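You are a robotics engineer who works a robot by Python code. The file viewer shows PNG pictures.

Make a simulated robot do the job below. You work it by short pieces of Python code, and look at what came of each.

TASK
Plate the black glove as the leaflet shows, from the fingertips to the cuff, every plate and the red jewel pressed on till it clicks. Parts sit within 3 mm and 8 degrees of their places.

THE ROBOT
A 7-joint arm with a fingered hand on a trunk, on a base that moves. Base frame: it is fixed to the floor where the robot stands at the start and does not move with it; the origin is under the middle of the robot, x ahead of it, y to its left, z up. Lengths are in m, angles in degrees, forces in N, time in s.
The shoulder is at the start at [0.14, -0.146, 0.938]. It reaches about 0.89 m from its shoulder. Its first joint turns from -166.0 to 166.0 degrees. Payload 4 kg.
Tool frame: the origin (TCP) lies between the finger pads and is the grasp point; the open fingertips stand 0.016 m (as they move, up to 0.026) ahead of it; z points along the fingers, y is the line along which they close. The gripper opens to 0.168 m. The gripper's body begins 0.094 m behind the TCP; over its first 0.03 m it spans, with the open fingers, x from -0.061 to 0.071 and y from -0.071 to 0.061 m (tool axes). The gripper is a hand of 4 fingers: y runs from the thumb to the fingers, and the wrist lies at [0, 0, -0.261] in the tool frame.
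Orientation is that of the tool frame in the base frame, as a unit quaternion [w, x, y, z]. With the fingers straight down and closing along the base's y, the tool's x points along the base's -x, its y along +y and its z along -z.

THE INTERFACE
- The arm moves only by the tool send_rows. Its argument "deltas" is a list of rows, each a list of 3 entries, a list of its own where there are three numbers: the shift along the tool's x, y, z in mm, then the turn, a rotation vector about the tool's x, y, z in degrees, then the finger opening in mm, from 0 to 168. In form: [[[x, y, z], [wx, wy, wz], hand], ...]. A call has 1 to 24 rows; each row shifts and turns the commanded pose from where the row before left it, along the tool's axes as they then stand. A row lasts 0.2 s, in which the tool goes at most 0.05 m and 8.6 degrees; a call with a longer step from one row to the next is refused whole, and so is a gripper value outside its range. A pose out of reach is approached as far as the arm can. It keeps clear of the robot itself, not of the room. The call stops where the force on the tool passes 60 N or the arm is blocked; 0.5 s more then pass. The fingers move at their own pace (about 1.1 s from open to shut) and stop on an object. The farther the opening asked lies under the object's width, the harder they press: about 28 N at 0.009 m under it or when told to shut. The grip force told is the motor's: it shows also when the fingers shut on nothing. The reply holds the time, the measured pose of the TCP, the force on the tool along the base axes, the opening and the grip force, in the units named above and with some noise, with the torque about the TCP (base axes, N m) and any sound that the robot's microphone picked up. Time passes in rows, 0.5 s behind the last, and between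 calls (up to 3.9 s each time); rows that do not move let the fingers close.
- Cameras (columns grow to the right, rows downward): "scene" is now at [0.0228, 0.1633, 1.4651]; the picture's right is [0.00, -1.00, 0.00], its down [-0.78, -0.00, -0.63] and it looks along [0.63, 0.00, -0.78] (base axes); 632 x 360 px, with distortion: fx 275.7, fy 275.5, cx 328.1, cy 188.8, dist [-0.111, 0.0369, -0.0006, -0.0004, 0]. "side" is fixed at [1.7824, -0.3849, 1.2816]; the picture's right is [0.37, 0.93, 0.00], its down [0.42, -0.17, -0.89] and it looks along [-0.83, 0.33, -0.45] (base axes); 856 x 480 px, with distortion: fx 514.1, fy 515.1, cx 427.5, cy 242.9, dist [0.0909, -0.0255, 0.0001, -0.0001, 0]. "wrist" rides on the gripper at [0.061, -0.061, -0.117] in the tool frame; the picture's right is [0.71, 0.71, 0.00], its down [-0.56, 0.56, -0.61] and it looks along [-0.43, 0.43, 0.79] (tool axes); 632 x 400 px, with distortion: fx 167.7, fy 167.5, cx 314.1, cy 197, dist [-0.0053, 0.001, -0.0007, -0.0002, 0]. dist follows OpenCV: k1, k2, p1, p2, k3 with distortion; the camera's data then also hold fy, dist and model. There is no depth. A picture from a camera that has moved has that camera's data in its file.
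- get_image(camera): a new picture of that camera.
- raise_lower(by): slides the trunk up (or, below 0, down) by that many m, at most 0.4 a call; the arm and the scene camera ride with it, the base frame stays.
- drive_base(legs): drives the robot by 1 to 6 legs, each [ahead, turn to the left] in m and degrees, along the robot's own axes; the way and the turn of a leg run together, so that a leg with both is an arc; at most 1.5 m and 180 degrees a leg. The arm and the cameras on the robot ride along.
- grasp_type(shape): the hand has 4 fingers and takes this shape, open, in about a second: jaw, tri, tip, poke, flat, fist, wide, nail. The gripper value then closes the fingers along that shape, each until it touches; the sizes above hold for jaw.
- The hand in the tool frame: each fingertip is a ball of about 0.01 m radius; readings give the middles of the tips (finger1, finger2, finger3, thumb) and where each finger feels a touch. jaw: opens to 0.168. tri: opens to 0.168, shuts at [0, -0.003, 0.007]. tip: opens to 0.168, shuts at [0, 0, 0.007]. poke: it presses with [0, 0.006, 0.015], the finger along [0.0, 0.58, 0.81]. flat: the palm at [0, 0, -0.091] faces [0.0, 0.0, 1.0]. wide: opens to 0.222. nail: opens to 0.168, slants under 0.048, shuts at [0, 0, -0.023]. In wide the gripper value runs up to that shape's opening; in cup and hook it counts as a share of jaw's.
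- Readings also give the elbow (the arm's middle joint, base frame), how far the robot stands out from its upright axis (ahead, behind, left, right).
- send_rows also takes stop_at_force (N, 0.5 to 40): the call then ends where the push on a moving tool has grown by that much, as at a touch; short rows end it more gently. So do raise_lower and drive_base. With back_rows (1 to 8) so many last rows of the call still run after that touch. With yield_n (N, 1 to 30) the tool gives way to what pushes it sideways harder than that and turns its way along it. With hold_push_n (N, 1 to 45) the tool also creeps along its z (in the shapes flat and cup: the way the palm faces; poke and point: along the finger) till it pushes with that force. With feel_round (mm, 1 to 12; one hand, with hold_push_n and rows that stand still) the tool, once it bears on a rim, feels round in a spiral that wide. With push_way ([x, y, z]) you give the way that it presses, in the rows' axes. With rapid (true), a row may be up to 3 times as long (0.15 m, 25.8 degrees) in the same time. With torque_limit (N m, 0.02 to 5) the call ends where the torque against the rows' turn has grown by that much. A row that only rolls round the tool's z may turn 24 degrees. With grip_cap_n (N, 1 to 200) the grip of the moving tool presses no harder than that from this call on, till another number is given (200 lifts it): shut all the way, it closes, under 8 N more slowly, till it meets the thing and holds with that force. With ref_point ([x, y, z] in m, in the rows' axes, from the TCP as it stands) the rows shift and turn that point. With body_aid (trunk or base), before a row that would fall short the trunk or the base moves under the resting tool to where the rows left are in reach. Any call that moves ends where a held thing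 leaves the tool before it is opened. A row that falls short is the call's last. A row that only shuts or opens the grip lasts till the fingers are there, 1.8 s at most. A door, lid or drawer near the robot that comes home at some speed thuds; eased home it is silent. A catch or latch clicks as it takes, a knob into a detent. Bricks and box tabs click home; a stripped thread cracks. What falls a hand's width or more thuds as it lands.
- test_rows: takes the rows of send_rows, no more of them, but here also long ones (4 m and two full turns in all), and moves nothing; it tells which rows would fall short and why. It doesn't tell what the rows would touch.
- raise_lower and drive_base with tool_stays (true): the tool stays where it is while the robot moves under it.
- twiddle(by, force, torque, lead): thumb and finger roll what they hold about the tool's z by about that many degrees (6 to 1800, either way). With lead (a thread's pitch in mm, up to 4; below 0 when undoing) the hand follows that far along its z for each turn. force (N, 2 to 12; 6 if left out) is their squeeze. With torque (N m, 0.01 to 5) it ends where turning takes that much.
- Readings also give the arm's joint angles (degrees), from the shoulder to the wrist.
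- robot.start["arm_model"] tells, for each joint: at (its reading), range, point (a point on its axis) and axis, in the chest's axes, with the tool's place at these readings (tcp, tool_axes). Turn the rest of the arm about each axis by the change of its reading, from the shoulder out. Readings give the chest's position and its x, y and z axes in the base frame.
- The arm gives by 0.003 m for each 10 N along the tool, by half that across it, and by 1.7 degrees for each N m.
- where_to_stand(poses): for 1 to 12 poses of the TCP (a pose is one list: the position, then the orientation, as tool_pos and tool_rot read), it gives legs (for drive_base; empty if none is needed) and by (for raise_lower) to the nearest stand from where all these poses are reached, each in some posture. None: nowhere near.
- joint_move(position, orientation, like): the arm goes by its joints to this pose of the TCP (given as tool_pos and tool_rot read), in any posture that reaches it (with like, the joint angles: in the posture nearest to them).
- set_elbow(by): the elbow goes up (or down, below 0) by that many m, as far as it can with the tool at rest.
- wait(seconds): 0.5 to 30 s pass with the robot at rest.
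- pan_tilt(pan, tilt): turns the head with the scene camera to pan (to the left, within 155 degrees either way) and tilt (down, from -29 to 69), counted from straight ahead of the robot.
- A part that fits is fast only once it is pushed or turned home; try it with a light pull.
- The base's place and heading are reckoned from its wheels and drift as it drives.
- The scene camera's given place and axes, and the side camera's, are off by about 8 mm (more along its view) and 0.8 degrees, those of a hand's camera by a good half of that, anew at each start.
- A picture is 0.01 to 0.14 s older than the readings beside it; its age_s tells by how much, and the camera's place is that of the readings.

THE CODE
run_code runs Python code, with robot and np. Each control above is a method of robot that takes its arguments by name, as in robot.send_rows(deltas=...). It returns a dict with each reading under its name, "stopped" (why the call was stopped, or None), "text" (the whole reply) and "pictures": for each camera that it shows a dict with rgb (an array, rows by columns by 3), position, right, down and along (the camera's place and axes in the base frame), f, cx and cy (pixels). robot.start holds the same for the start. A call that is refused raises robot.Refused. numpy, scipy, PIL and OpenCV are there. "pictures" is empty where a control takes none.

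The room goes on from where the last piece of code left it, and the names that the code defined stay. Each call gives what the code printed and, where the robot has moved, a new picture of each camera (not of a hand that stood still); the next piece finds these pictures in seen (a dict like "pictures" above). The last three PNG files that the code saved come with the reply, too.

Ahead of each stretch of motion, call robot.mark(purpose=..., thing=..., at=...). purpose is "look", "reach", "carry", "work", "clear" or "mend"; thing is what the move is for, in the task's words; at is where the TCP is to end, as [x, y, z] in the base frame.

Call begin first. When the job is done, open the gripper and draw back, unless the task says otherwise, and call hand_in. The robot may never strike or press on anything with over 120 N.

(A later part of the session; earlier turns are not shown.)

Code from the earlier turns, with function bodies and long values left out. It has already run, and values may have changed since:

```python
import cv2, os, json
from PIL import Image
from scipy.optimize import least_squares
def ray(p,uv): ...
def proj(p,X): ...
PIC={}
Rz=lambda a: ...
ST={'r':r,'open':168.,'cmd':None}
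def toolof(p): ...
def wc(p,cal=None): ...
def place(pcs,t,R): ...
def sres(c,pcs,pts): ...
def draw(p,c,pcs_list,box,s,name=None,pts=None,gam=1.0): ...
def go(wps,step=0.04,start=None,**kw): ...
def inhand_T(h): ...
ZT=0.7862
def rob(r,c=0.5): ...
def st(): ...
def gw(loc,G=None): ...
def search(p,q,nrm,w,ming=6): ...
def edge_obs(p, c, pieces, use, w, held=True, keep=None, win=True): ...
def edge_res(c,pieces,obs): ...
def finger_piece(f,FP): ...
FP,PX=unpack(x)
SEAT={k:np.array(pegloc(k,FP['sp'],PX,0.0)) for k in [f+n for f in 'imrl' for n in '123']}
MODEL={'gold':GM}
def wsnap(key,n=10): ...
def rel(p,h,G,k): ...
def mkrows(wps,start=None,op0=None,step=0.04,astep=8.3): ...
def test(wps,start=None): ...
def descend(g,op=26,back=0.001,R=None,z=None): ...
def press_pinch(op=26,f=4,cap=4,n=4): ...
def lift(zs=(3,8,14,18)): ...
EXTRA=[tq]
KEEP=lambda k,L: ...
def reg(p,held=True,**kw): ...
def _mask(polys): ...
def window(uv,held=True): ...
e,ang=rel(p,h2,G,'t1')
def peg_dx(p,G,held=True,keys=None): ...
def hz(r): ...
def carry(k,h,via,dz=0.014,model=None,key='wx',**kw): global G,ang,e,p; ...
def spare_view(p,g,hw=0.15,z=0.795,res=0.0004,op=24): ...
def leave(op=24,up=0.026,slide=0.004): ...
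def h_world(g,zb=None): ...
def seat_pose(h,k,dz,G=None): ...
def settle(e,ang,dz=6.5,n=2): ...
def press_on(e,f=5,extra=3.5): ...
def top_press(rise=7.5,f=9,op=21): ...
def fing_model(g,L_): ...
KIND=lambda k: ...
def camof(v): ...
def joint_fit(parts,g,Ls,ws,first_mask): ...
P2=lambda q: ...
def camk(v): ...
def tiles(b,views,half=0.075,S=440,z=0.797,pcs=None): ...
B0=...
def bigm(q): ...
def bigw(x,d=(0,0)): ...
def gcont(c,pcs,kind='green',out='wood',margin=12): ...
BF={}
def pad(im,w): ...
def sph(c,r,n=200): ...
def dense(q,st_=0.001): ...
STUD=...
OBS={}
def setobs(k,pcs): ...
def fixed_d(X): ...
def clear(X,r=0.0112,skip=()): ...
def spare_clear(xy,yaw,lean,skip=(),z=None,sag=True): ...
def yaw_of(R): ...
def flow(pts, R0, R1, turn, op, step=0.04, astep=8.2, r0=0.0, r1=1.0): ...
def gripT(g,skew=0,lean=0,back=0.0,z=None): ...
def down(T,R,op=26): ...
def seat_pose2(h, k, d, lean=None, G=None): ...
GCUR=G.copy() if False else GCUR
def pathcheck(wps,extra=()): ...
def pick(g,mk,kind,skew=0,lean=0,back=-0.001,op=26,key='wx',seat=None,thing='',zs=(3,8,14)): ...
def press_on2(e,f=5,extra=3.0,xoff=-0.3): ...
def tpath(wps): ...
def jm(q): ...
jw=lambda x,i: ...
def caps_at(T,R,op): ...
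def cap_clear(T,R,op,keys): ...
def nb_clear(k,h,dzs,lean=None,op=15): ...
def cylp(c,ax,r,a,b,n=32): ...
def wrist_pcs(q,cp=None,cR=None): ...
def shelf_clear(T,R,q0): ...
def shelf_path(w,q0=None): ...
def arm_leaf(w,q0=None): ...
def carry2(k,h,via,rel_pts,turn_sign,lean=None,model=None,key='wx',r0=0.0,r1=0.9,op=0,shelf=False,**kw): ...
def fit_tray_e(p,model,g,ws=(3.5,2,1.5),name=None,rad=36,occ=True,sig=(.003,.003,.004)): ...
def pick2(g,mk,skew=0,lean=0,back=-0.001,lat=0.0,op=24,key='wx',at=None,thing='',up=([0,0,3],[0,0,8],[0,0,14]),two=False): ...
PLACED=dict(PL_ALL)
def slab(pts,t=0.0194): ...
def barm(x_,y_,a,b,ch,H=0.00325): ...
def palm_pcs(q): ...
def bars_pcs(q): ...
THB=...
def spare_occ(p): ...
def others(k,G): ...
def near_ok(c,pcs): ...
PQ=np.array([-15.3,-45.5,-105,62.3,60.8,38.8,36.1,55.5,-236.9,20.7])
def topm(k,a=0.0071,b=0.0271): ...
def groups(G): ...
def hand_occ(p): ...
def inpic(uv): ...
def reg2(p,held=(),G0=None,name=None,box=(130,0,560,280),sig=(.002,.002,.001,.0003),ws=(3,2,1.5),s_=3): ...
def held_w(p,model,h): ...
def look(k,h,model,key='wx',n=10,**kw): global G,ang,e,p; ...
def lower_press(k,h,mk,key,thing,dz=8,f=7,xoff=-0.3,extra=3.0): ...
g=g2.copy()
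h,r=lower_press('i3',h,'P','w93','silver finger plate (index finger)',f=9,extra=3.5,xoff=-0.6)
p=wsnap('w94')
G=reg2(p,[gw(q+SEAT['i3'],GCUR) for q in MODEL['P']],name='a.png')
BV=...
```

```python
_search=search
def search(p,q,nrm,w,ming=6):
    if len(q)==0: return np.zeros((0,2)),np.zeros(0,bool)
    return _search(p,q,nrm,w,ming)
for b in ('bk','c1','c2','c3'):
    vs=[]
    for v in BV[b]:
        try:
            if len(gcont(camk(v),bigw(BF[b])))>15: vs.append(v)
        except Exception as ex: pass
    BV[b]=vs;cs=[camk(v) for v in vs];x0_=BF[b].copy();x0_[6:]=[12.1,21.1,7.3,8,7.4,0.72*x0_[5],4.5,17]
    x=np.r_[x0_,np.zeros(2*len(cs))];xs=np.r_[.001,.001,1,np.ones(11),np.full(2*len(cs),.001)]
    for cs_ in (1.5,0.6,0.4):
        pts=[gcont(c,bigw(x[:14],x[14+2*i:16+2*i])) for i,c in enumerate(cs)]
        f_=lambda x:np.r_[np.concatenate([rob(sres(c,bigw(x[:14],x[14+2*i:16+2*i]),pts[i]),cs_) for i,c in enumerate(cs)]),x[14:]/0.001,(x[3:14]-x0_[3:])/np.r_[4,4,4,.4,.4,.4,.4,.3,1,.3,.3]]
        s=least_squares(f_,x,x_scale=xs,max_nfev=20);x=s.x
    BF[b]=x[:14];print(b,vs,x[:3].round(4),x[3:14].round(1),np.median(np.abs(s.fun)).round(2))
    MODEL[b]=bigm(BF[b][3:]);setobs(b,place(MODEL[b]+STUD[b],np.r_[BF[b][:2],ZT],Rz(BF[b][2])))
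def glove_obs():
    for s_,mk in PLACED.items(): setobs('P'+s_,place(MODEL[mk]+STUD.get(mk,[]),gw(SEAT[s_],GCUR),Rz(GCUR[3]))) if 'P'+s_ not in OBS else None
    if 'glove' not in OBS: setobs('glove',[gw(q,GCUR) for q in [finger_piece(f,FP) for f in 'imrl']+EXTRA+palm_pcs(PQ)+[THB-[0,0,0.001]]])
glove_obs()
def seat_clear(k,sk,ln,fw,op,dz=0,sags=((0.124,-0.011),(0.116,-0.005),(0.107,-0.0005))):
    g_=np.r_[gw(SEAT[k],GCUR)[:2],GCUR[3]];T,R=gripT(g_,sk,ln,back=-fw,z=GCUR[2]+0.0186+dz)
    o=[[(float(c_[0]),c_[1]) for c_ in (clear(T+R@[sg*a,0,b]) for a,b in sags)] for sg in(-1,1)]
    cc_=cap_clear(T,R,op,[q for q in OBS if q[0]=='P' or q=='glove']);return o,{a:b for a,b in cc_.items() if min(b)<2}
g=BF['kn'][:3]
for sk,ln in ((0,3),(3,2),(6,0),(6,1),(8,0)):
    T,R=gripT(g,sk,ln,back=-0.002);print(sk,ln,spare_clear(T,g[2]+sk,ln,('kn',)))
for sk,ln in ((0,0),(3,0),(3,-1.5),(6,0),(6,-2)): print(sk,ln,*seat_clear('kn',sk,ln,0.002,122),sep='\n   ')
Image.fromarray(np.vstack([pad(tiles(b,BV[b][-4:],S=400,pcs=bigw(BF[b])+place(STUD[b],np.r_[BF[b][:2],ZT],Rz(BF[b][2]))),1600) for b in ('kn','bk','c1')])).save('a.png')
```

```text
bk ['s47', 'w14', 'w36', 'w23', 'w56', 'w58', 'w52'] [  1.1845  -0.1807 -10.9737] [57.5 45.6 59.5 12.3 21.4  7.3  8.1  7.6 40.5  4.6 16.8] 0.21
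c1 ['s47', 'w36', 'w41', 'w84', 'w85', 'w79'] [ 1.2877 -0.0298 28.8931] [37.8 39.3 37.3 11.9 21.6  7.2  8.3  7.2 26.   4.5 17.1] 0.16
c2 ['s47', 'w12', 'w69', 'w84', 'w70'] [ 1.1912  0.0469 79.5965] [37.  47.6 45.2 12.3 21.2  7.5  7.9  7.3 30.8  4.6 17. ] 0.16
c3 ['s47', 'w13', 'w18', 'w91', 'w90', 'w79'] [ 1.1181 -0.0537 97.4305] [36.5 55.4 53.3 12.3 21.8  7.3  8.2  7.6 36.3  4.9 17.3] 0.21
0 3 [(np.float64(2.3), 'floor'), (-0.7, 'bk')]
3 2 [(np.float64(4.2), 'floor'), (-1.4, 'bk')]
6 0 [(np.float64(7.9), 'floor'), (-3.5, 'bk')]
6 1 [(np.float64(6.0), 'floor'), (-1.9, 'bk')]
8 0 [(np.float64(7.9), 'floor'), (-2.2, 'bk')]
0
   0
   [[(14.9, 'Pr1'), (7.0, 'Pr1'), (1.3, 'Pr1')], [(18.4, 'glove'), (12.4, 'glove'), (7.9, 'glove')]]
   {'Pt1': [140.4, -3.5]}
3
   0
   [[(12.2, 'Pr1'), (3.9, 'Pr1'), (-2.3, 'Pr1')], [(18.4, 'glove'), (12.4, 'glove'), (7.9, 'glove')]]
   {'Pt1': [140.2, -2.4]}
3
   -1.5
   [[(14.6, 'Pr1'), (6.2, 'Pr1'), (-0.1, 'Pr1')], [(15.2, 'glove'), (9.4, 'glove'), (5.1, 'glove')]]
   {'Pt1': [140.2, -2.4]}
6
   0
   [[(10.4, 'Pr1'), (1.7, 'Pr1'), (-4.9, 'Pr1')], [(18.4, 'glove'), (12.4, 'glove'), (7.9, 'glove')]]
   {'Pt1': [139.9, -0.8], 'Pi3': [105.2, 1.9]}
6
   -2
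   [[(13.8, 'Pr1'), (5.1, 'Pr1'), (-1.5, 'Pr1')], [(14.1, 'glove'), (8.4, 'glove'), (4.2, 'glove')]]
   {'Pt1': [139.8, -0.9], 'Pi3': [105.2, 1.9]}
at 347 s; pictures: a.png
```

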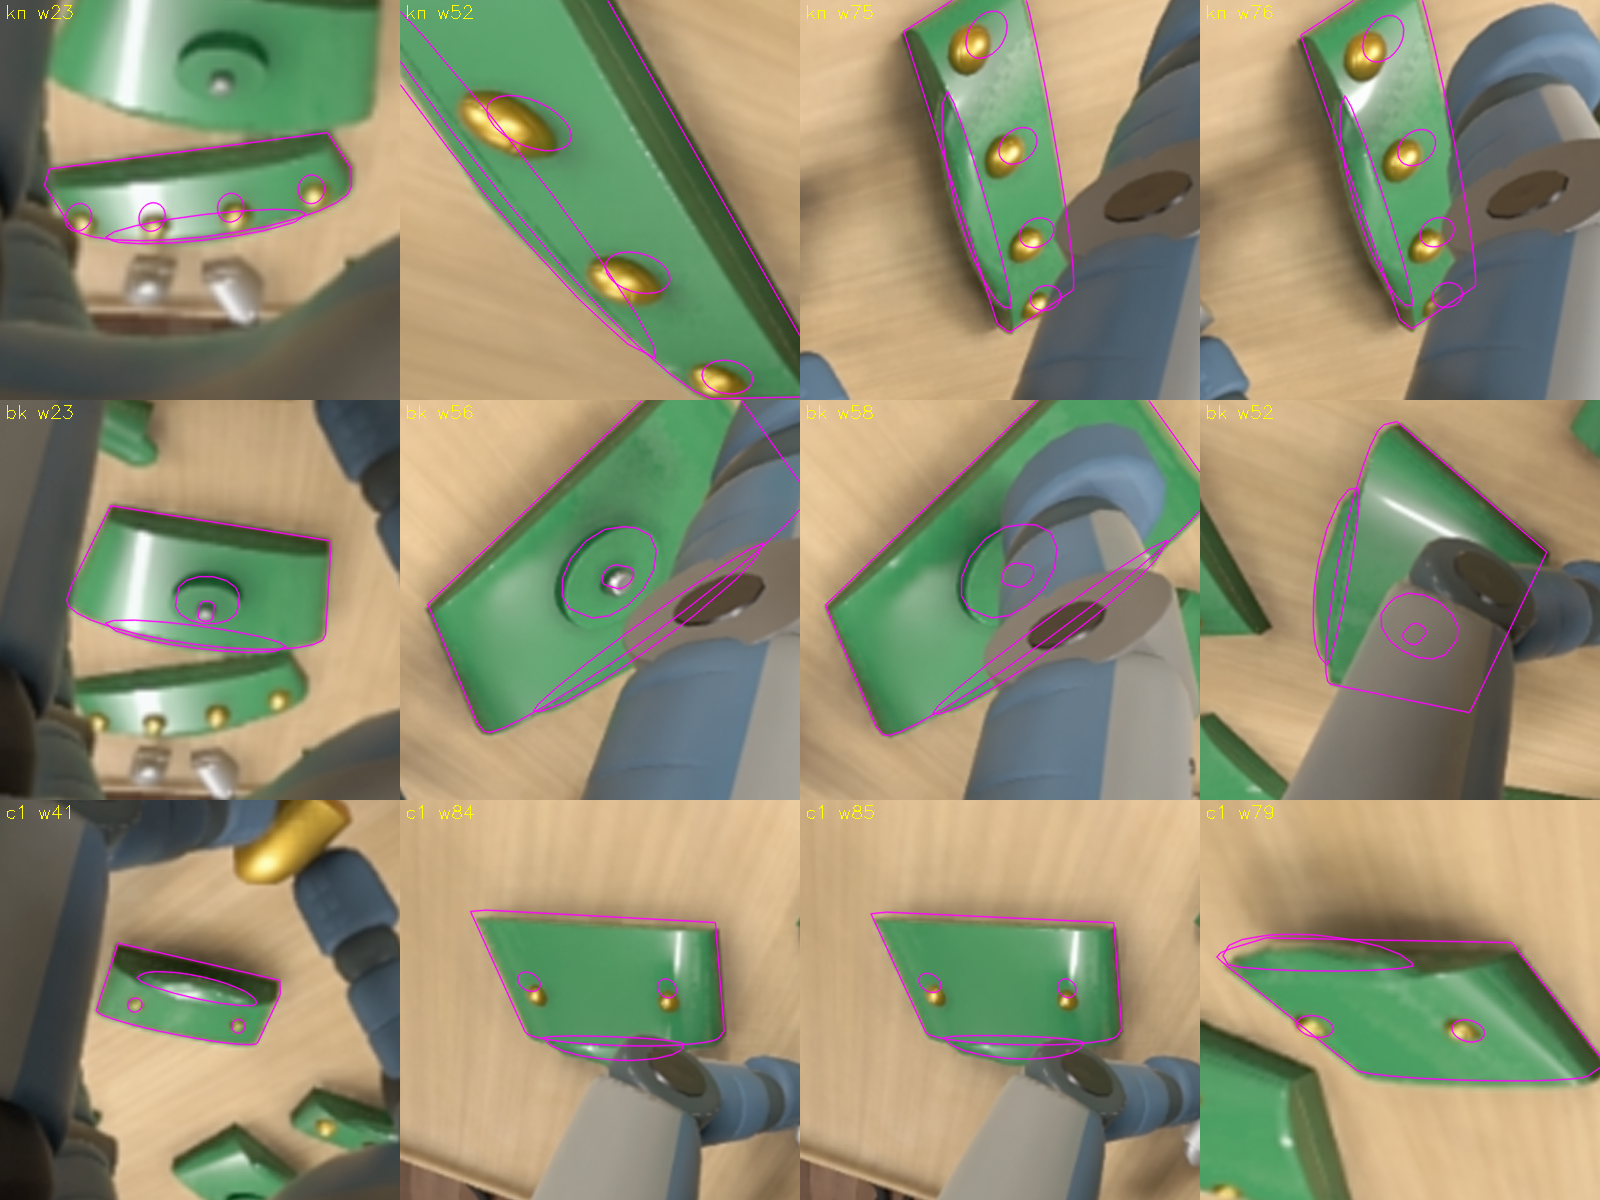

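```python
STUD['kn']=[q+[0.003,0,0] for q in STUD['kn']]
def wide(op): return [([0,s_*(op/2000+0.01),0.007],0.012) for s_ in(-1,1)]+[([0,s_*np.interp(op/2000+0.01,[0.02,0.06,0.093],[0.054,0.072,0.081]),-0.048],0.016) for s_ in(-1,1)]
g=BF['kn'][:3].copy();T,R1=gripT(g,3,1,back=-0.003)
lv=leave(22,0.026);p0,R0=lv[-1][:2]
w=flow([p0,[0.88,-0.035,0.871],[1.04,-0.07,0.872],[1.24,-0.175,0.862],T+[0,0,0.028]],R0,R1,g[2]+3-yaw_of(R0),138,r0=0.35,r1=0.95)
if pathcheck(w,wide(138))>3 and arm_leaf(w)>20:
    robot.mark(purpose='clear',thing='silver finger plate (index finger)',at=p0.tolist());go(lv)
    robot.mark(purpose='reach',thing='knuckle bar',at=T.tolist());r=go(w);print(r['fingertips'])
    p=wsnap('w95');g2=fit_tray_e(p,MODEL['kn'],g,name='a.png',rad=110)
```

```text
path 16 {'leaflet': (37.7, 7, 11), 'wall': (121.6, 0, 17), 'shelf': (82.6, 1, 13), 'tray': (21.1, 15, 15)}
arm-leaflet [97, 101, 103, 103, 102, 102, 106, 117, 131, 148, 168, 187, 190, 188, 185, 183] [-30.  81.  40.  98.  -0.  43. -73.] 0.0
t 348.0 p [ 0.8141 -0.0296  0.8572] yaw -5.4 z [-0.006  0.006 -1.   ] F [1.2, 0.3, -0.5] T [0.02, -0.01, 0.0] w 0.0221 g 0.1 q [-58.3, 45.4, 47.4, 78.5, -0.2, 53.8, 15.3] chest z 1.106 ["joints allow a turn about the tool's z of: [160.0, -190.0]"]
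  cam-pose [ 0.8133 -0.0304  0.8579] err mm [-3.   0.1 -1.6] deg [-0.27 -0.    0.09] rows 4
t 351.7 p [ 1.2894 -0.1982  0.8337] yaw 19.7 z [-0.015 -0.009 -1.   ] F [-0.1, -0.1, -0.1] T [0.03, 0.0, 0.04] w 0.1392 g 0.1 q [-31.2, 82.3, 41.3, 96.2, -0.2, 43.5, -73.7] chest z 1.1084 ["joints allow a turn about the tool's z of: [240.0, -100.0]"]
  cam-pose [ 1.2898 -0.199   0.8345] err mm [ 1.7 -2.3  1.7] deg [-0.11 -0.13  0.09] rows 16
[[0.1237, -0.0006, -0.0133], [-0.0001, 0.0777, 0.0067], [-0.1238, -0.0007, -0.0114], [0.0001, -0.0779, 0.0074]]
fit [ 1.2859 -0.1967 16.6295] res 0.13 188
at 352 s; pictures: scene, wrist, side, a.png
```

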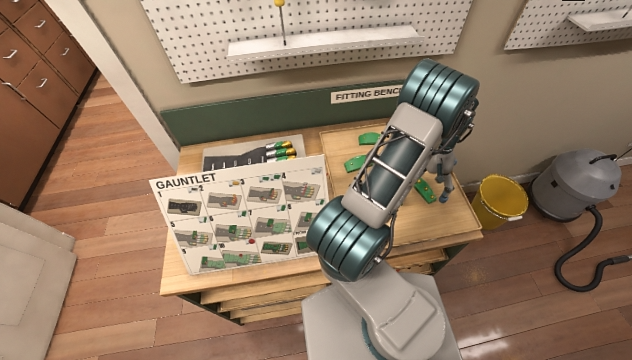

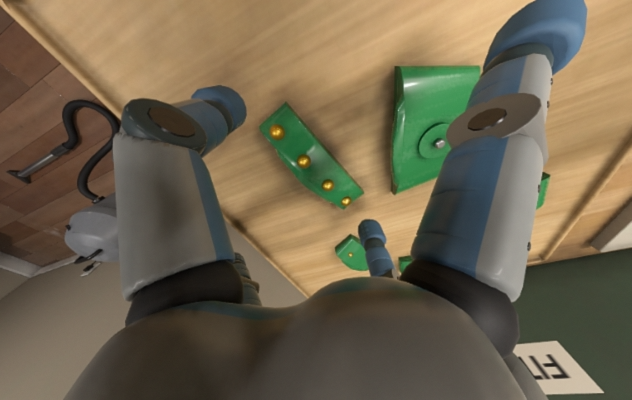

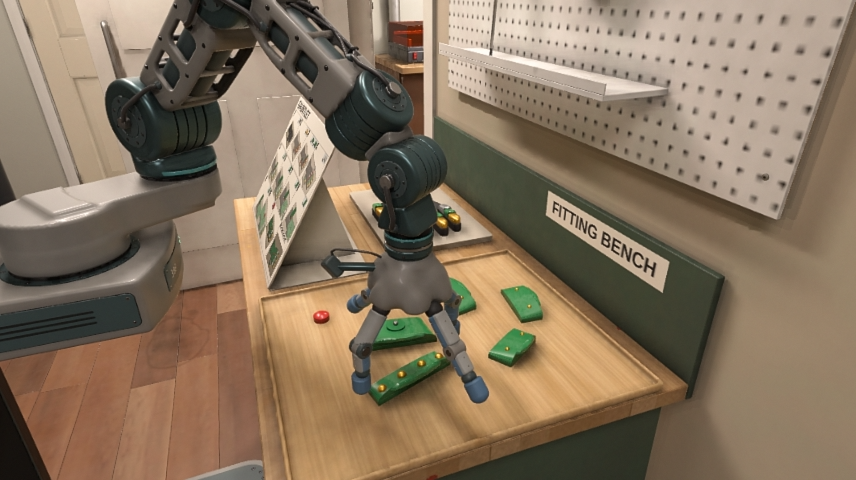

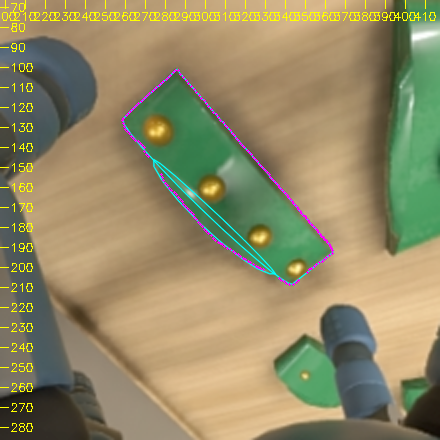

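```python
g=g2;T,R1=gripT(g,3,1,back=-0.003)
go([(T+[0,0,0.007],R1,138,0.009),(T+[0,0,0.000],R1,138,0.004)]);r=press_pinch(138,n=5);h0=h_world(g);print(h0)
p=wsnap('w96');g3=fit_tray_e(p,MODEL['kn'],g,name='a.png',rad=110);print(h_world(g3))
```

```text
t 353.1 p [ 1.2883 -0.1957  0.8049] yaw 19.6 z [-0.013 -0.006 -1.   ] F [0.1, -0.7, 0.8] T [-0.01, -0.04, -0.01] w 0.1392 g 0.0 q [-30.8, 81.2, 45.5, 95.9, 0.0, 39.4, -73.1] chest z 1.1084 ["joints allow a turn about the tool's z of: [240.0, -100.0]"]
  cam-pose [ 1.2881 -0.1954  0.8038] err mm [-0.8  0.4 -1. ] deg [-0.09 -0.19  0.09] rows 5
t 355.2 p [ 1.2884 -0.1937  0.8021] yaw 19.6 z [-0.013 -0.006 -1.   ] F [-1.2, -0.9, 3.7] T [0.01, 0.01, 0.0] w 0.1183 g 4.1 q [-30.6, 81.2, 46.0, 95.8, -0.1, 39.0, -73.1] chest z 1.1084 ['mean force: [-0.21, -0.11, 3.01]', 'touch: [-, [-0.002, 0.0726, 0.012], -, [-0.0028, -0.0689, 0.0128]]', "joints allow a turn about the tool's z of: [240.0, -100.0]"]
  tips [[0.1237, -0.0006, -0.0133], [0.0001, 0.0721, 0.0055], [-0.1238, -0.0007, -0.0114], [-0.0002, -0.0683, 0.0063]]
[ 0.0029 -0.0013  0.0153 -2.8869 -0.7534  0.2259]
fit [ 1.2845 -0.1932 16.8293] res 0.1 186
[ 0.0031  0.0024  0.0153 -2.6871 -0.7542  0.2233]
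at 355 s; pictures: scene, wrist, side, a.png
```

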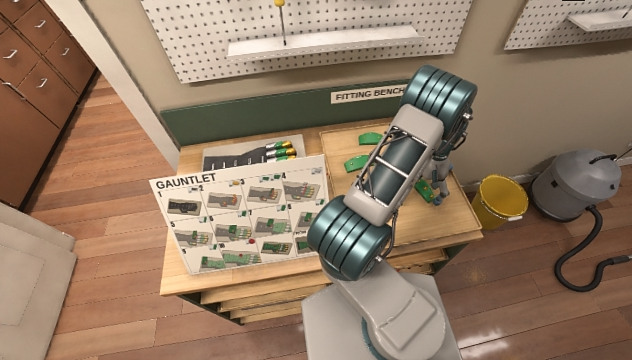

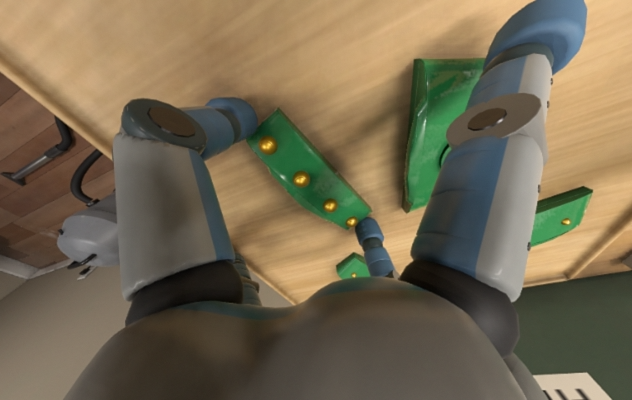

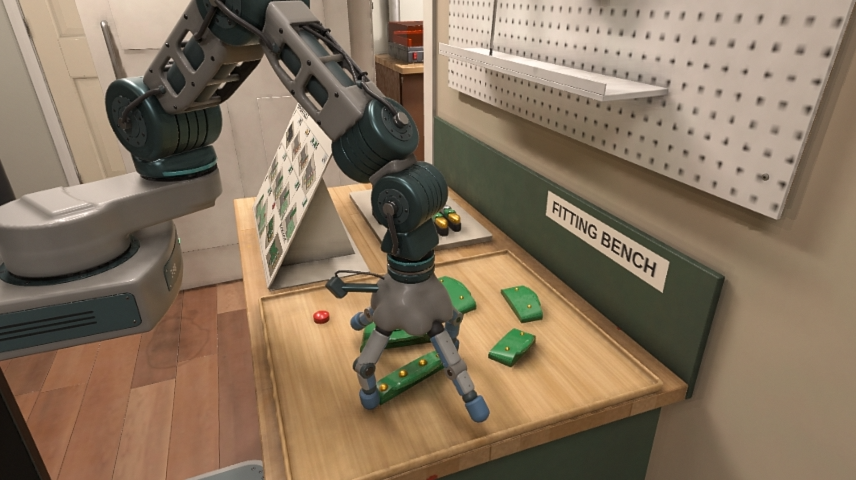

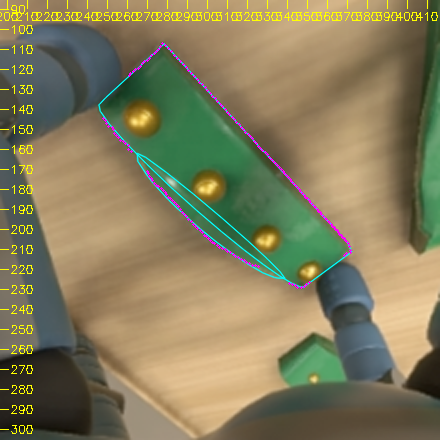

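```python
def track2(p,model,h0,sig=(.002,.002,.0006,2,3,1),name='b.png',ws=(3,2,1.5),box=(200,60,440,280),s_=4,occ=(),studs=()):
    c=wc(p);t,R=toolof(p);h0=np.array(h0,float);sc_=np.array([1,1,1,1000,1000,1000.]);oc=hand_occ(p)+list(occ);x=h0/sc_
    def W(x,m=model):
        a,B=inhand_T(x*sc_);return place(m,t+R@a,R@B)
    kp=lambda k,Xs:inpic(proj(c,Xs))
    for w in ws:
        ob=edge_obs(p,c,W(x)+oc,range(len(model)),w,win=False,keep=kp)
        s=least_squares(lambda x:np.r_[rob(edge_res(c,W(x),ob),0.4 if w<3 else 1.0)*1.3,(x*sc_-h0)/np.array(sig)],x,x_scale=0.001);x=s.x
    h=x*sc_;sdv=np.sqrt(np.diag(np.linalg.inv(s.jac.T@s.jac)))*700
    if name: draw(p,c,[W(x)],box,s_,name,np.vstack([o[5] for o in ob]),gam=0.7)
    print('in hand mm',(h[:3]*1000).round(1),'deg',h[3:].round(1),'sd',sdv.round(2),'res',np.median(np.abs(s.fun[:-6])).round(2),len(s.fun)-6)
    return h
h0=h_world(g3)
robot.mark(purpose='carry',thing='knuckle bar',at=(gw(SEAT['kn'],GCUR)+[0,0,0.016]).tolist())
r=lift((3,7,12));p=wsnap('w97');h0[2]+=0.0007;h=track2(p,MODEL['kn'],h0)
```

```text
t 356.3 p [ 1.2885 -0.1954  0.8212] yaw 19.6 z [-0.013 -0.006 -1.   ] F [-0.4, -0.1, -0.9] T [-0.02, -0.02, 0.04] w 0.1194 g 3.9 q [-30.6, 81.1, 43.0, 96.4, 0.0, 41.5, -73.1] chest z 1.1084 ['touch: [-, [0.0004, 0.0641, 0.009], -, [-0.0015, -0.062, 0.0092]]', "joints allow a turn about the tool's z of: [240.0, -100.0]"]
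  tips [[0.1127, 0.0002, -0.003], [0.0001, 0.0705, 0.0061], [-0.1097, -0.0001, -0.0025], [0.0011, -0.0694, 0.0068]]
in hand mm [ 2.9  2.4 15.9] deg [-2.7 -1.2  0.1] sd [0.13 0.11 0.27 0.15 1.66 0.47] res 0.3 155
at 356 s; pictures: scene, wrist, side, b.png
```

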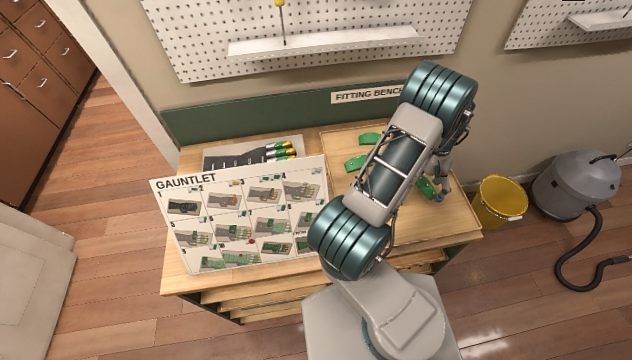

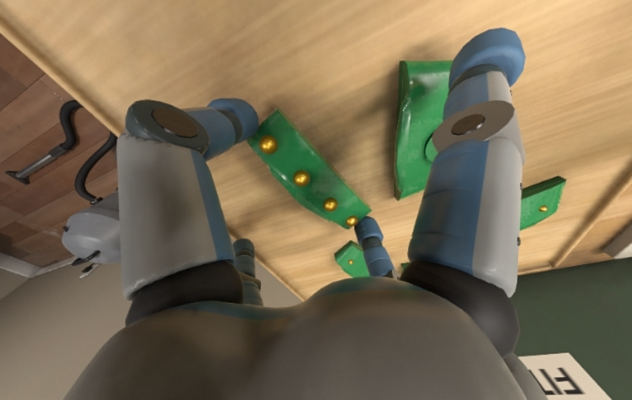

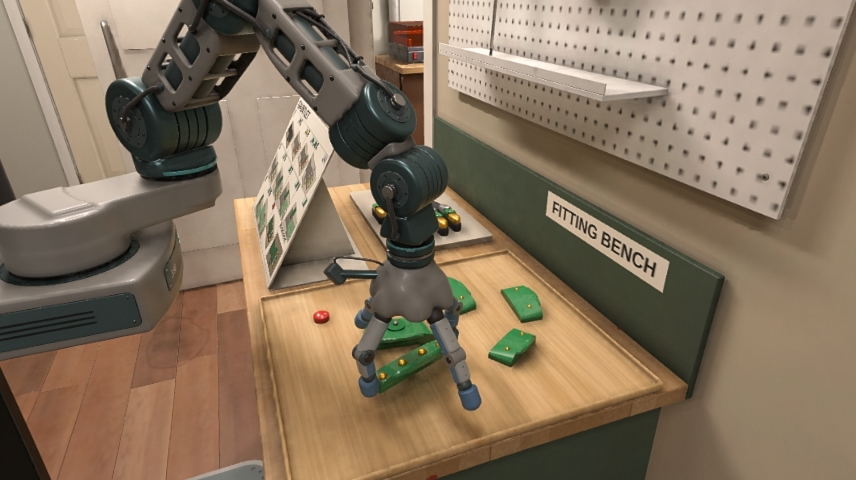

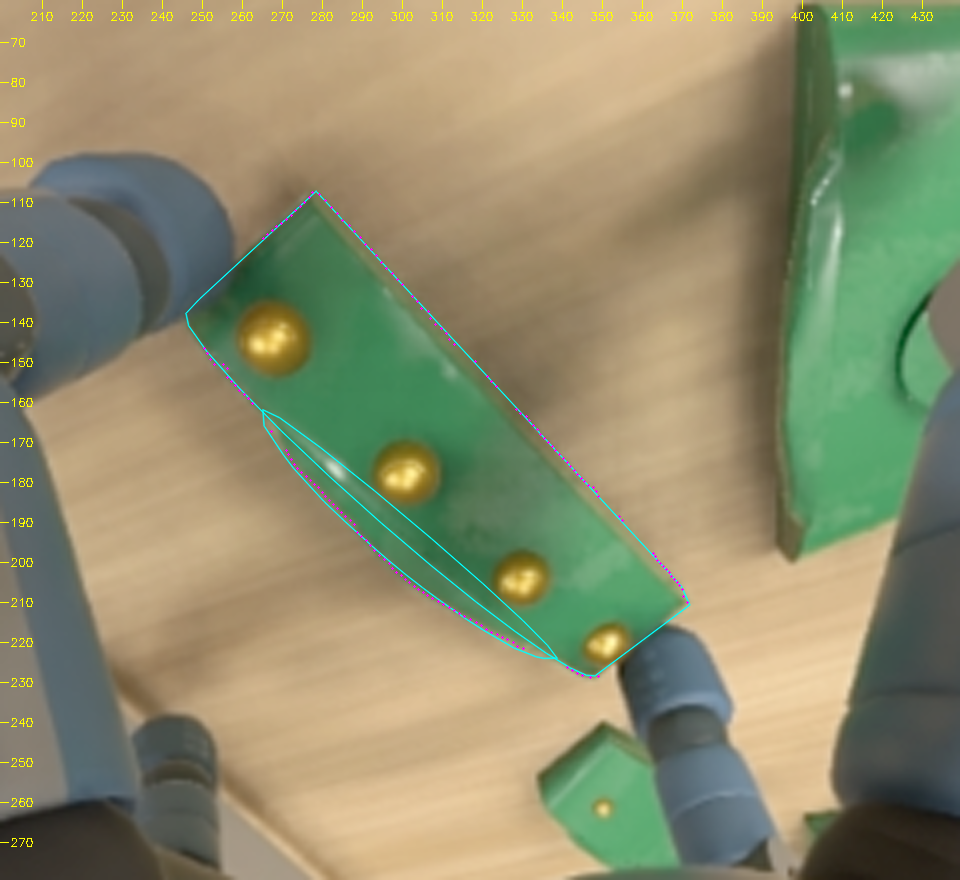

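```python
OBS.pop('kn')
def look2(k,h,key,n=10,**kw):
    global G,p,e,ang
    p=wsnap(key,n);h=track2(p,MODEL[k],h,**kw);G=reg2(p,held_w(p,MODEL[k]+STUD[k],h),name='a.png');e,ang=rel(p,h,G,k);return h
def carry3(k,h,via,rel_pts,turn_sign,lean,op,key,r0=0.0,r1=0.7,**kw):
    p0=st();R0=ST['R'];Ps=[seat_pose2(h,k,d,lean) for d in rel_pts];R1=Ps[-1][1]
    turn=(yaw_of(R1)-yaw_of(R0))%360
    if turn_sign<0: turn-=360
    if turn_sign==0: turn=(turn+180)%360-180
    w=flow([p0]+via+[q[0] for q in Ps[:-1]],R0,R1,turn,0,r0=r0,r1=r1,step=0.036)+[(Ps[-1][0],R1,0,0.012)]
    assert pathcheck(w,wide(op))>1 and arm_leaf(w)>10 and shelf_path(w)>0
    go(w);return look2(k,h,key,**kw)
h=carry3('kn',h,[[1.25,-0.175,0.855],[1.07,-0.06,0.869],[0.90,0.01,0.869]],[[10,0,29],[-3,0,22],[-3,0,14]],0,-1.5,122,'w98')
```

```text
path 21 {'leaflet': (52.7, 9, 11), 'wall': (72.6, 20, 17), 'shelf': (32.5, 17, 13), 'tray': (24.8, 0, 3)}
arm-leaflet [184, 186, 188, 188, 181, 165, 150, 135, 123, 115, 110, 109, 110, 110, 109, 106, 102, 97, 92, 85, 80] [-51.  33.  60.  58.   3.  63.  12.] 0.0
shelf (conservative by 4 mm) [196.9, 187.5, 177.9, 166.5, 152.8, 137.6, 121.6, 106.0, 91.9, 80.2, 68.7, 57.9, 48.9, 42.4, 35.3, 30.7, 27.6, 25.8, 25.5, 28.9, 33.3] [-51.  33.  60.  58.   3.  63.  12.] 0.0
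t 361.0 p [0.7886 0.0256 0.8485] yaw -0.0 z [ 0.022  0.002 -1.   ] F [0.3, -0.1, -0.4] T [-0.03, 0.01, -0.04] w 0.1193 g 4.0 q [-48.8, 30.7, 59.4, 58.2, 2.7, 62.6, 12.7] chest z 1.108 ['touch: [-, [-0.0011, 0.0638, 0.0091], -, [-0.0008, -0.0625, 0.0099]]', "joints allow a turn about the tool's z of: [160.0, -190.0]"]
  cam-pose [0.7885 0.0248 0.848 ] err mm [0.4 3.  2.1] deg [ 0.18  0.23 -0.05] rows 21
in hand mm [ 1.5  1.6 16.5] deg [-4.4 -4.3 -0.6] sd [0.15 0.12 0.3  0.16 1.39 0.54] res 0.49 142
reg2 d [-0.54 -0.05 -0.62 -0.01] sd [0.07 0.05 0.08 0.03] n [282, 155, 145] res 0.25
plate from seat kn [-0.83  2.43 16.04] yaw,pitch,roll [-1.8 -5.5 -0.4]
at 361 s; pictures: scene, wrist, side, b.png, a.png
```

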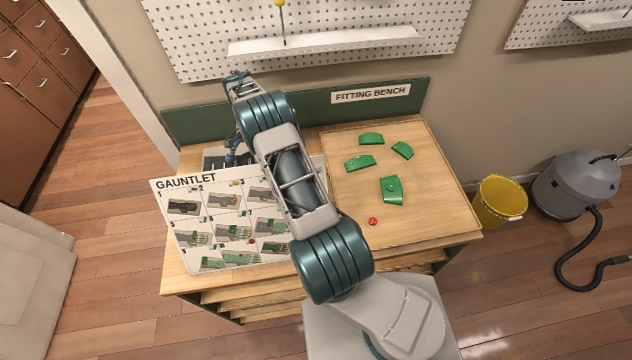

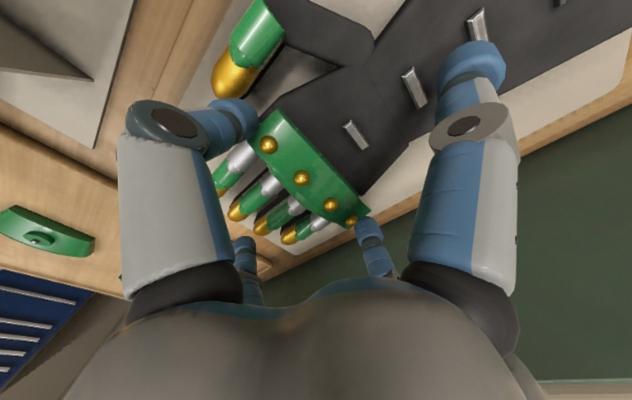

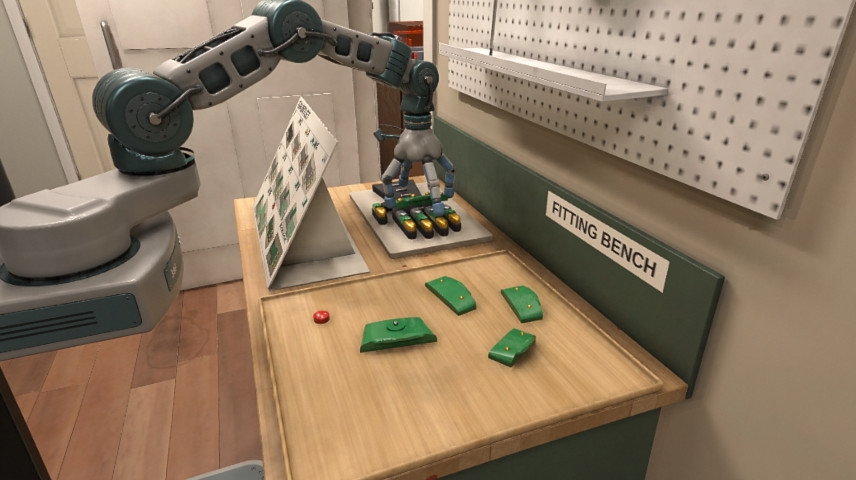

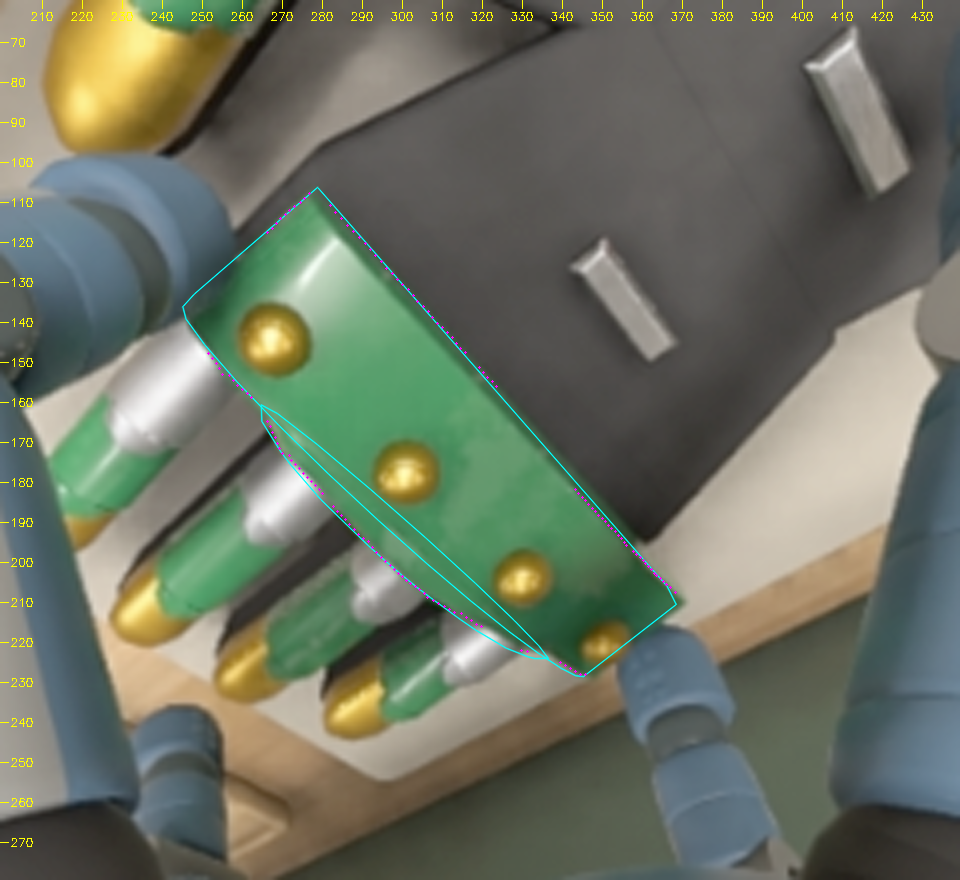

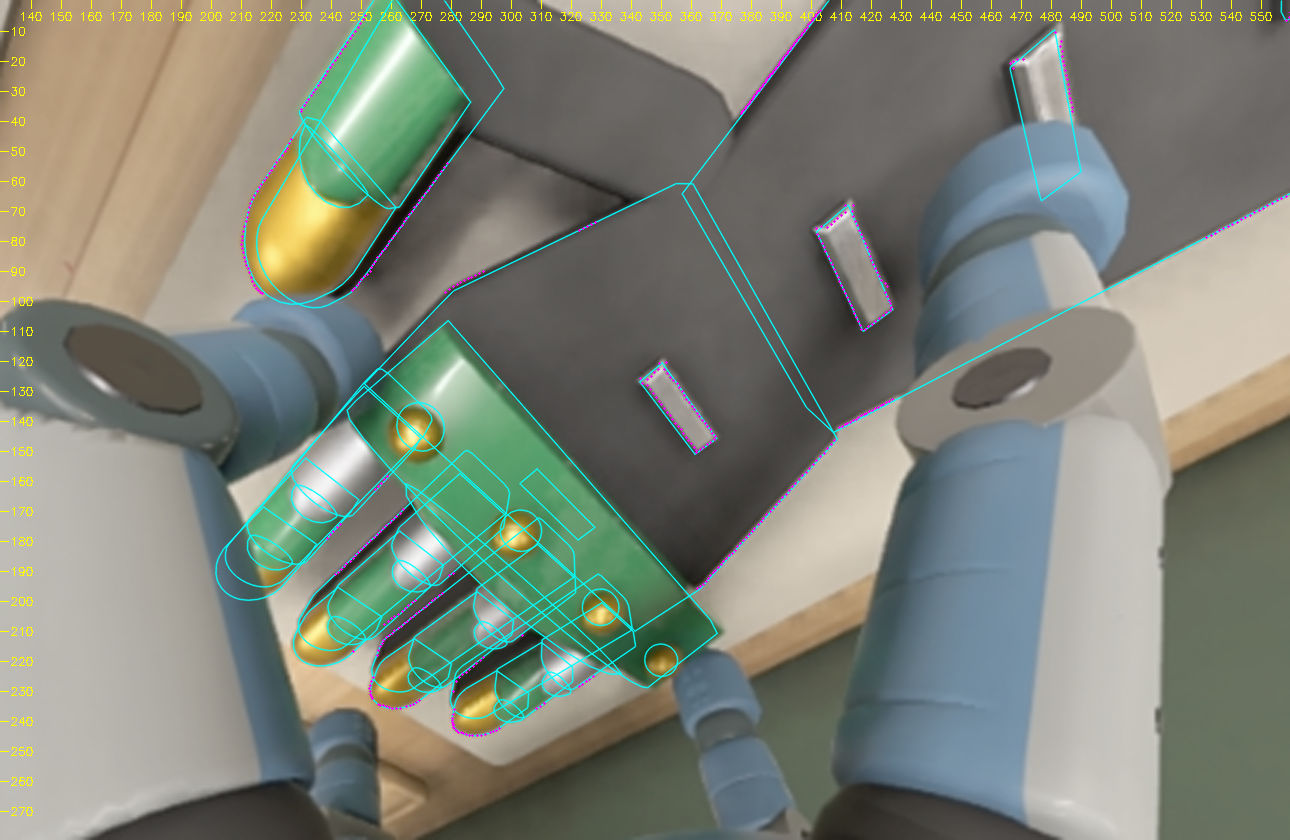

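```python
def blob_uv(p,uv,rad,kind='stud'):
    x0,y0=int(uv[0]-rad-3),int(uv[1]-rad-3);n=int(2*rad+7);f=cv2.resize(p['rgb'][y0:y0+n,x0:x0+n].astype(np.float32),None,fx=4,fy=4,interpolation=cv2.INTER_CUBIC)
    F=(f[...,0]-f[...,1])/(f.max(2)+8);yy,xx=np.mgrid[:4*n,:4*n];X=(xx+.5)/4-.5+x0;Y=(yy+.5)/4-.5+y0
    m=(F>-0.08)&(np.hypot(X-uv[0],Y-uv[1])<rad+2);nl,lab=cv2.connectedComponents(m.astype(np.uint8));l=lab[int((uv[1]-y0+.5)*4),int((uv[0]-x0+.5)*4)]
    if l==0: return None
    m=lab==l;return np.array([X[m].mean(),Y[m].mean()])
REF={}
def set_ref(k,p,h,use=None):
    c=wc(p);t,R=toolof(p);a,B=inhand_T(h);O=t+R@a;Q=R@B;out=[]
    for i,q in enumerate(STUD[k]):
        if use is not None and i not in use: continue
        cen=(q.max(0)+q.min(0))/2;X=O+Q@cen;uv=proj(c,X)[0];rad=np.ptp(q[:,0])/2/np.linalg.norm(X-c['position'])*c['f']*1.25
        u=blob_uv(p,uv,rad)
        if u is None: continue
        u=blob_uv(p,u,rad);d=ray(c,u)[0];s_=((X-c['position'])@Q[:,2])/(d@Q[:,2]);out.append((Q.T@(c['position']+s_*d-O),rad,u))
    REF[k]=out;print([(o[0]*1000).round(1) for o in out])
def track_studs(p,k,h0,sig=(.0015,.0015,.0004,1.5,2,0.5)):
    c=wc(p);t,R=toolof(p);h0=np.array(h0,float);sc_=np.array([1,1,1,1000,1000,1000.]);L_=np.array([o[0] for o in REF[k]])
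    def U(x):
        a,B=inhand_T(x*sc_);return proj(c,(L_@B.T+a)@R.T+t)
    obs=[blob_uv(p,u,o[1]) for u,o in zip(U(h0/sc_),REF[k])];ok=[i for i,o in enumerate(obs) if o is not None];obs=np.array([blob_uv(p,obs[i],REF[k][i][1]) for i in ok])
    print(' stud shift px',(obs-np.array([REF[k][i][2] for i in ok])).round(1).tolist())
    s=least_squares(lambda x:np.r_[rob((U(x)[ok]-obs).ravel(),0.5)*4,(x*sc_-h0)/np.array(sig)],h0/sc_,x_scale=0.001);h=s.x*sc_
    print('in hand mm',(h[:3]*1000).round(1),'deg',h[3:].round(1));return h
def look2(k,h,key,n=10,**kw):
    global G,p,e,ang
    p=wsnap(key,n);h=track_studs(p,k,h);G=reg2(p,held_w(p,MODEL[k],h),name='a.png');e,ang=rel(p,h,G,k);return h
h=track2(PIC['w97'],MODEL['kn'],h0,name=None);set_ref('kn',PIC['w97'],h,use=(0,1,2));h=look2('kn',h,'w98')
```

```text
in hand mm [ 2.9  2.4 15.9] deg [-2.7 -1.2  0.1] sd [0.13 0.11 0.27 0.15 1.66 0.47] res 0.3 155
[array([  4.4, -50.4,  14.5]), array([  4.9, -17.1,  18. ]), array([ 5.2, 18.2, 18. ])]
 stud shift px [[0.3, 0.1], [0.0, -0.1], [0.5, -0.0]]
in hand mm [ 3.2  2.6 15.9] deg [-2.4 -1.2  0.2]
reg2 d [-0.54 -0.04 -0.61 -0.  ] sd [0.07 0.05 0.08 0.03] n [280, 156, 145] res 0.24
plate from seat kn [-2.5   3.28 16.7 ] yaw,pitch,roll [ 0.2 -2.5  0.4]
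at 361 s; pictures: a.png
```

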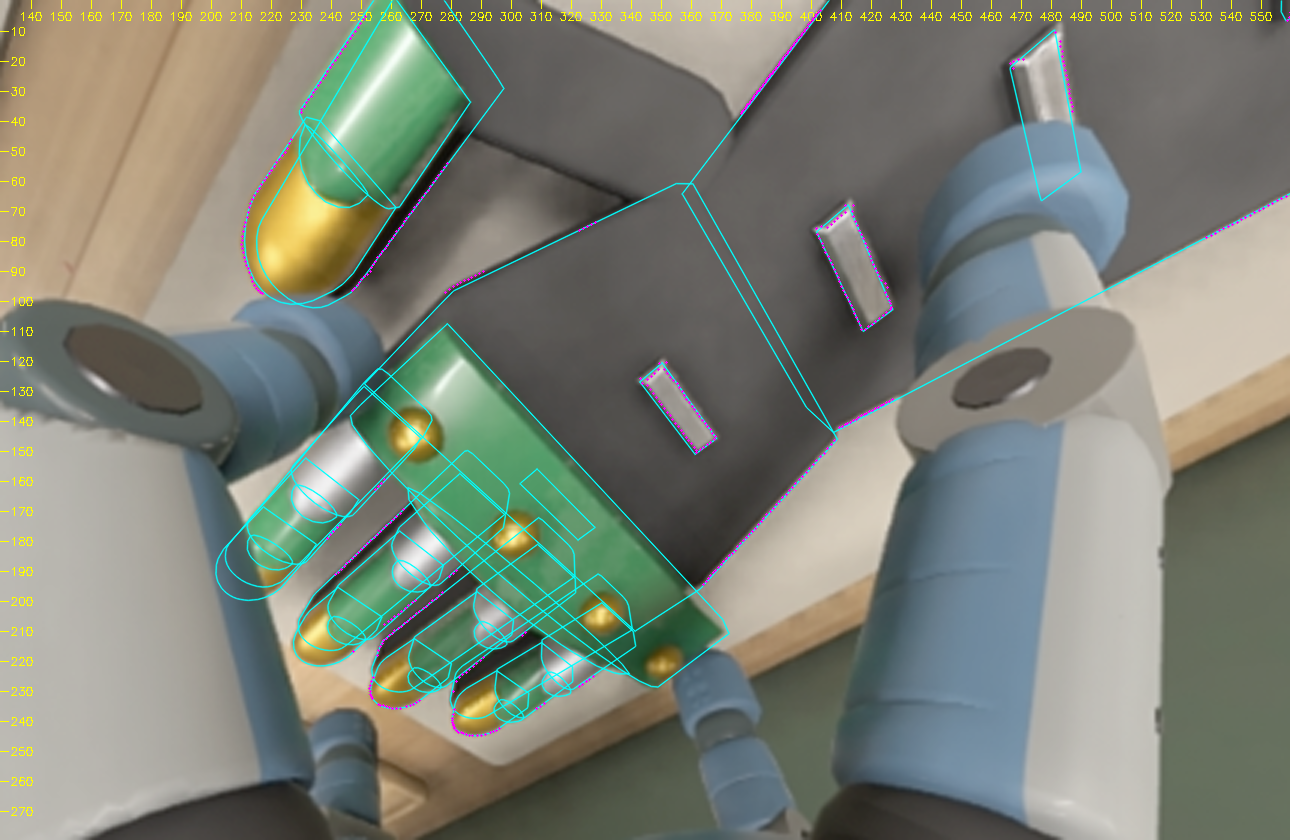

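```python
settle(e-np.array([-0.0017,0,0]),ang,dz=7);h=look2('kn',h,'w99')
```

```text
t 362.0 p [0.7901 0.0206 0.8408] yaw -0.6 z [ 0.024  0.002 -1.   ] F [0.3, 0.5, -0.6] T [-0.03, 0.01, 0.02] w 0.1193 g 3.8 q [-49.4, 31.6, 59.6, 59.8, 2.5, 60.9, 13.1] chest z 1.108 ['touch: [-, [-0.0011, 0.0637, 0.0085], -, [-0.0005, -0.0621, 0.0103]]', "joints allow a turn about the tool's z of: [160.0, -190.0]"]
 stud shift px [[0.3, -0.0], [0.1, -0.1], [0.5, 0.1]]
in hand mm [ 3.2  2.6 15.8] deg [-2.4 -1.2  0.4]
reg2 d [-0.83  0.59  0.43 -0.04] sd [0.07 0.04 0.07 0.02] n [256, 285, 79] res 0.26
plate from seat kn [-1.32 -0.62  8.15] yaw,pitch,roll [-0.2 -2.4  0.5]
at 362 s; pictures: scene, wrist, side, a.png
```

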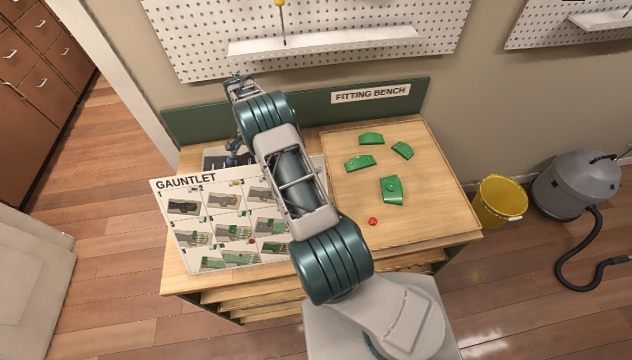

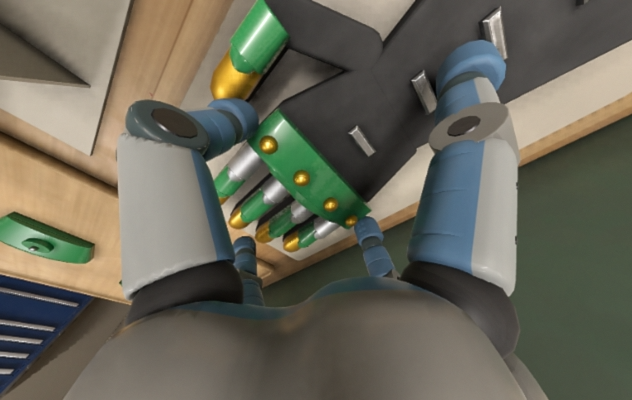

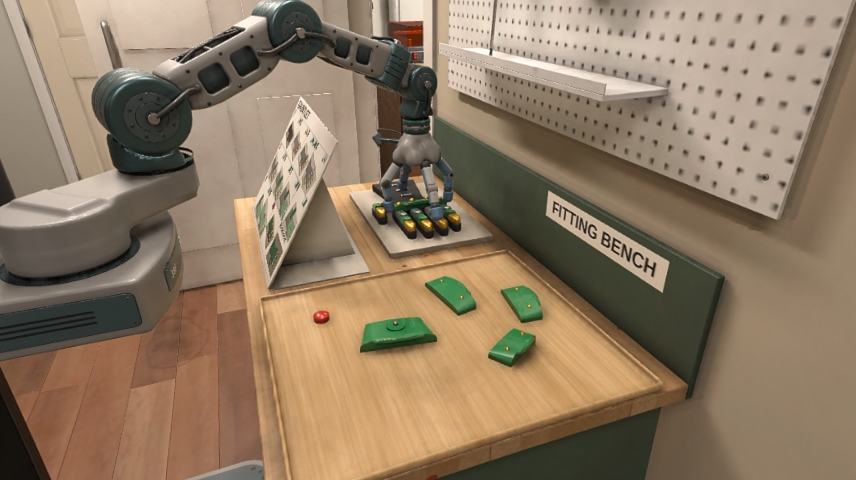

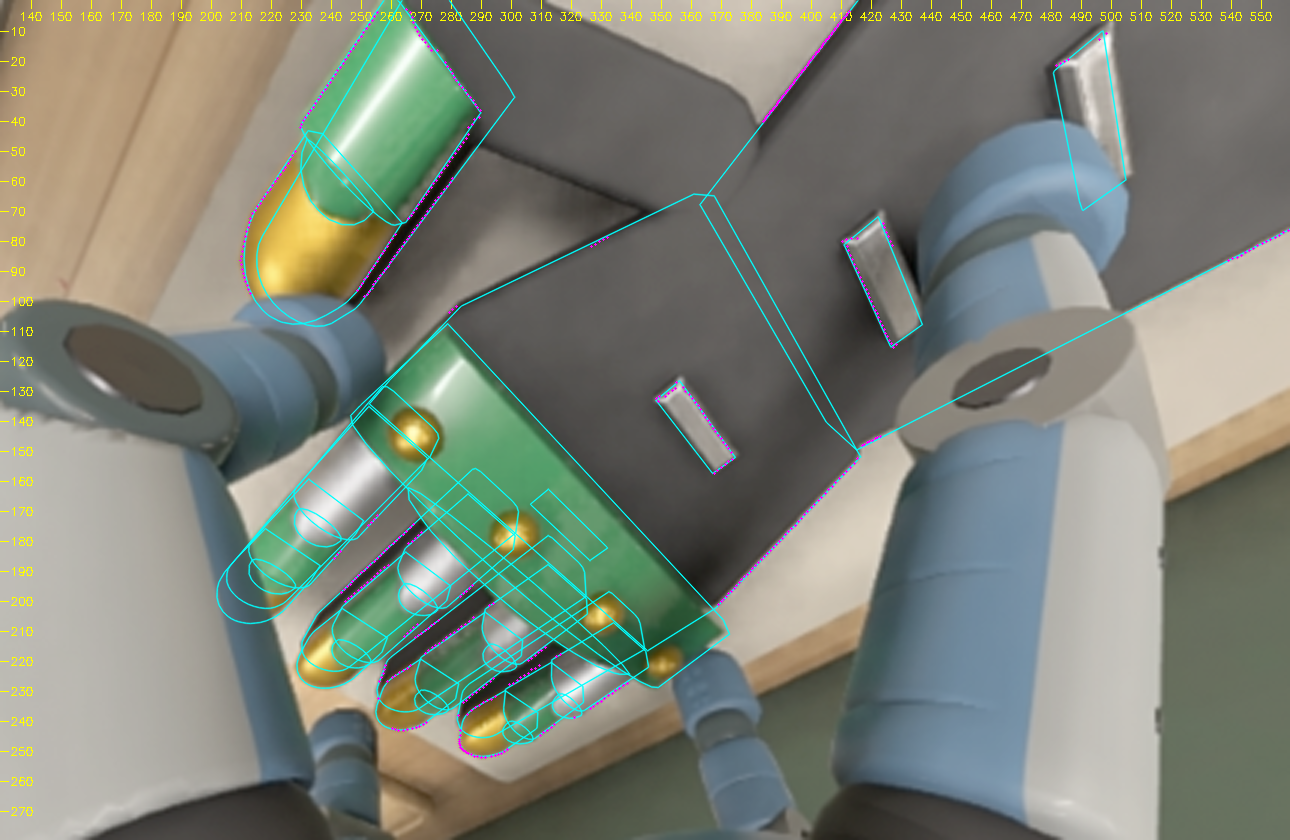

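```python
robot.mark(purpose='work',thing='knuckle bar',at=(gw(SEAT['kn'],G)+[0,0,0.016]).tolist())
r=press_on2(e,f=9,extra=3.5,xoff=-0.2);h=look2('kn',h,'w100')
```

```text
t 365.0 p [0.7899 0.022  0.8311] yaw -0.5 z [ 0.02   0.004 -1.   ] F [0.0, -0.4, 7.5] T [0.03, -0.03, -0.02] w 0.1189 g 3.7 q [-49.2, 31.3, 60.6, 59.8, 2.4, 59.8, 13.2] chest z 1.108 ['touch: [-, [0.0002, 0.0654, 0.0087], -, [-0.0005, -0.0607, 0.0081]]', "joints allow a turn about the tool's z of: [160.0, -190.0]", 'heard: snap']
SNAP [[0.1065, -0.0008, -0.0006], [0.0004, 0.0716, 0.0066], [-0.1078, 0.0, -0.0002], [-0.0002, -0.069, 0.0062]]
 stud shift px [[-1.0, 2.0], [-0.8, 2.0], [-0.3, 2.2]]
in hand mm [ 1.6  3.1 15.1] deg [-2.3 -1.4  0.7]
reg2 d [-1.31  0.77  1.    0.07] sd [0.05 0.06 0.08 0.02] n [255, 181, 131] res 0.21
plate from seat kn [ 1.16  1.11 -0.74] yaw,pitch,roll [-0.1 -2.6  0.9]
at 365 s; pictures: scene, wrist, side, a.png
```

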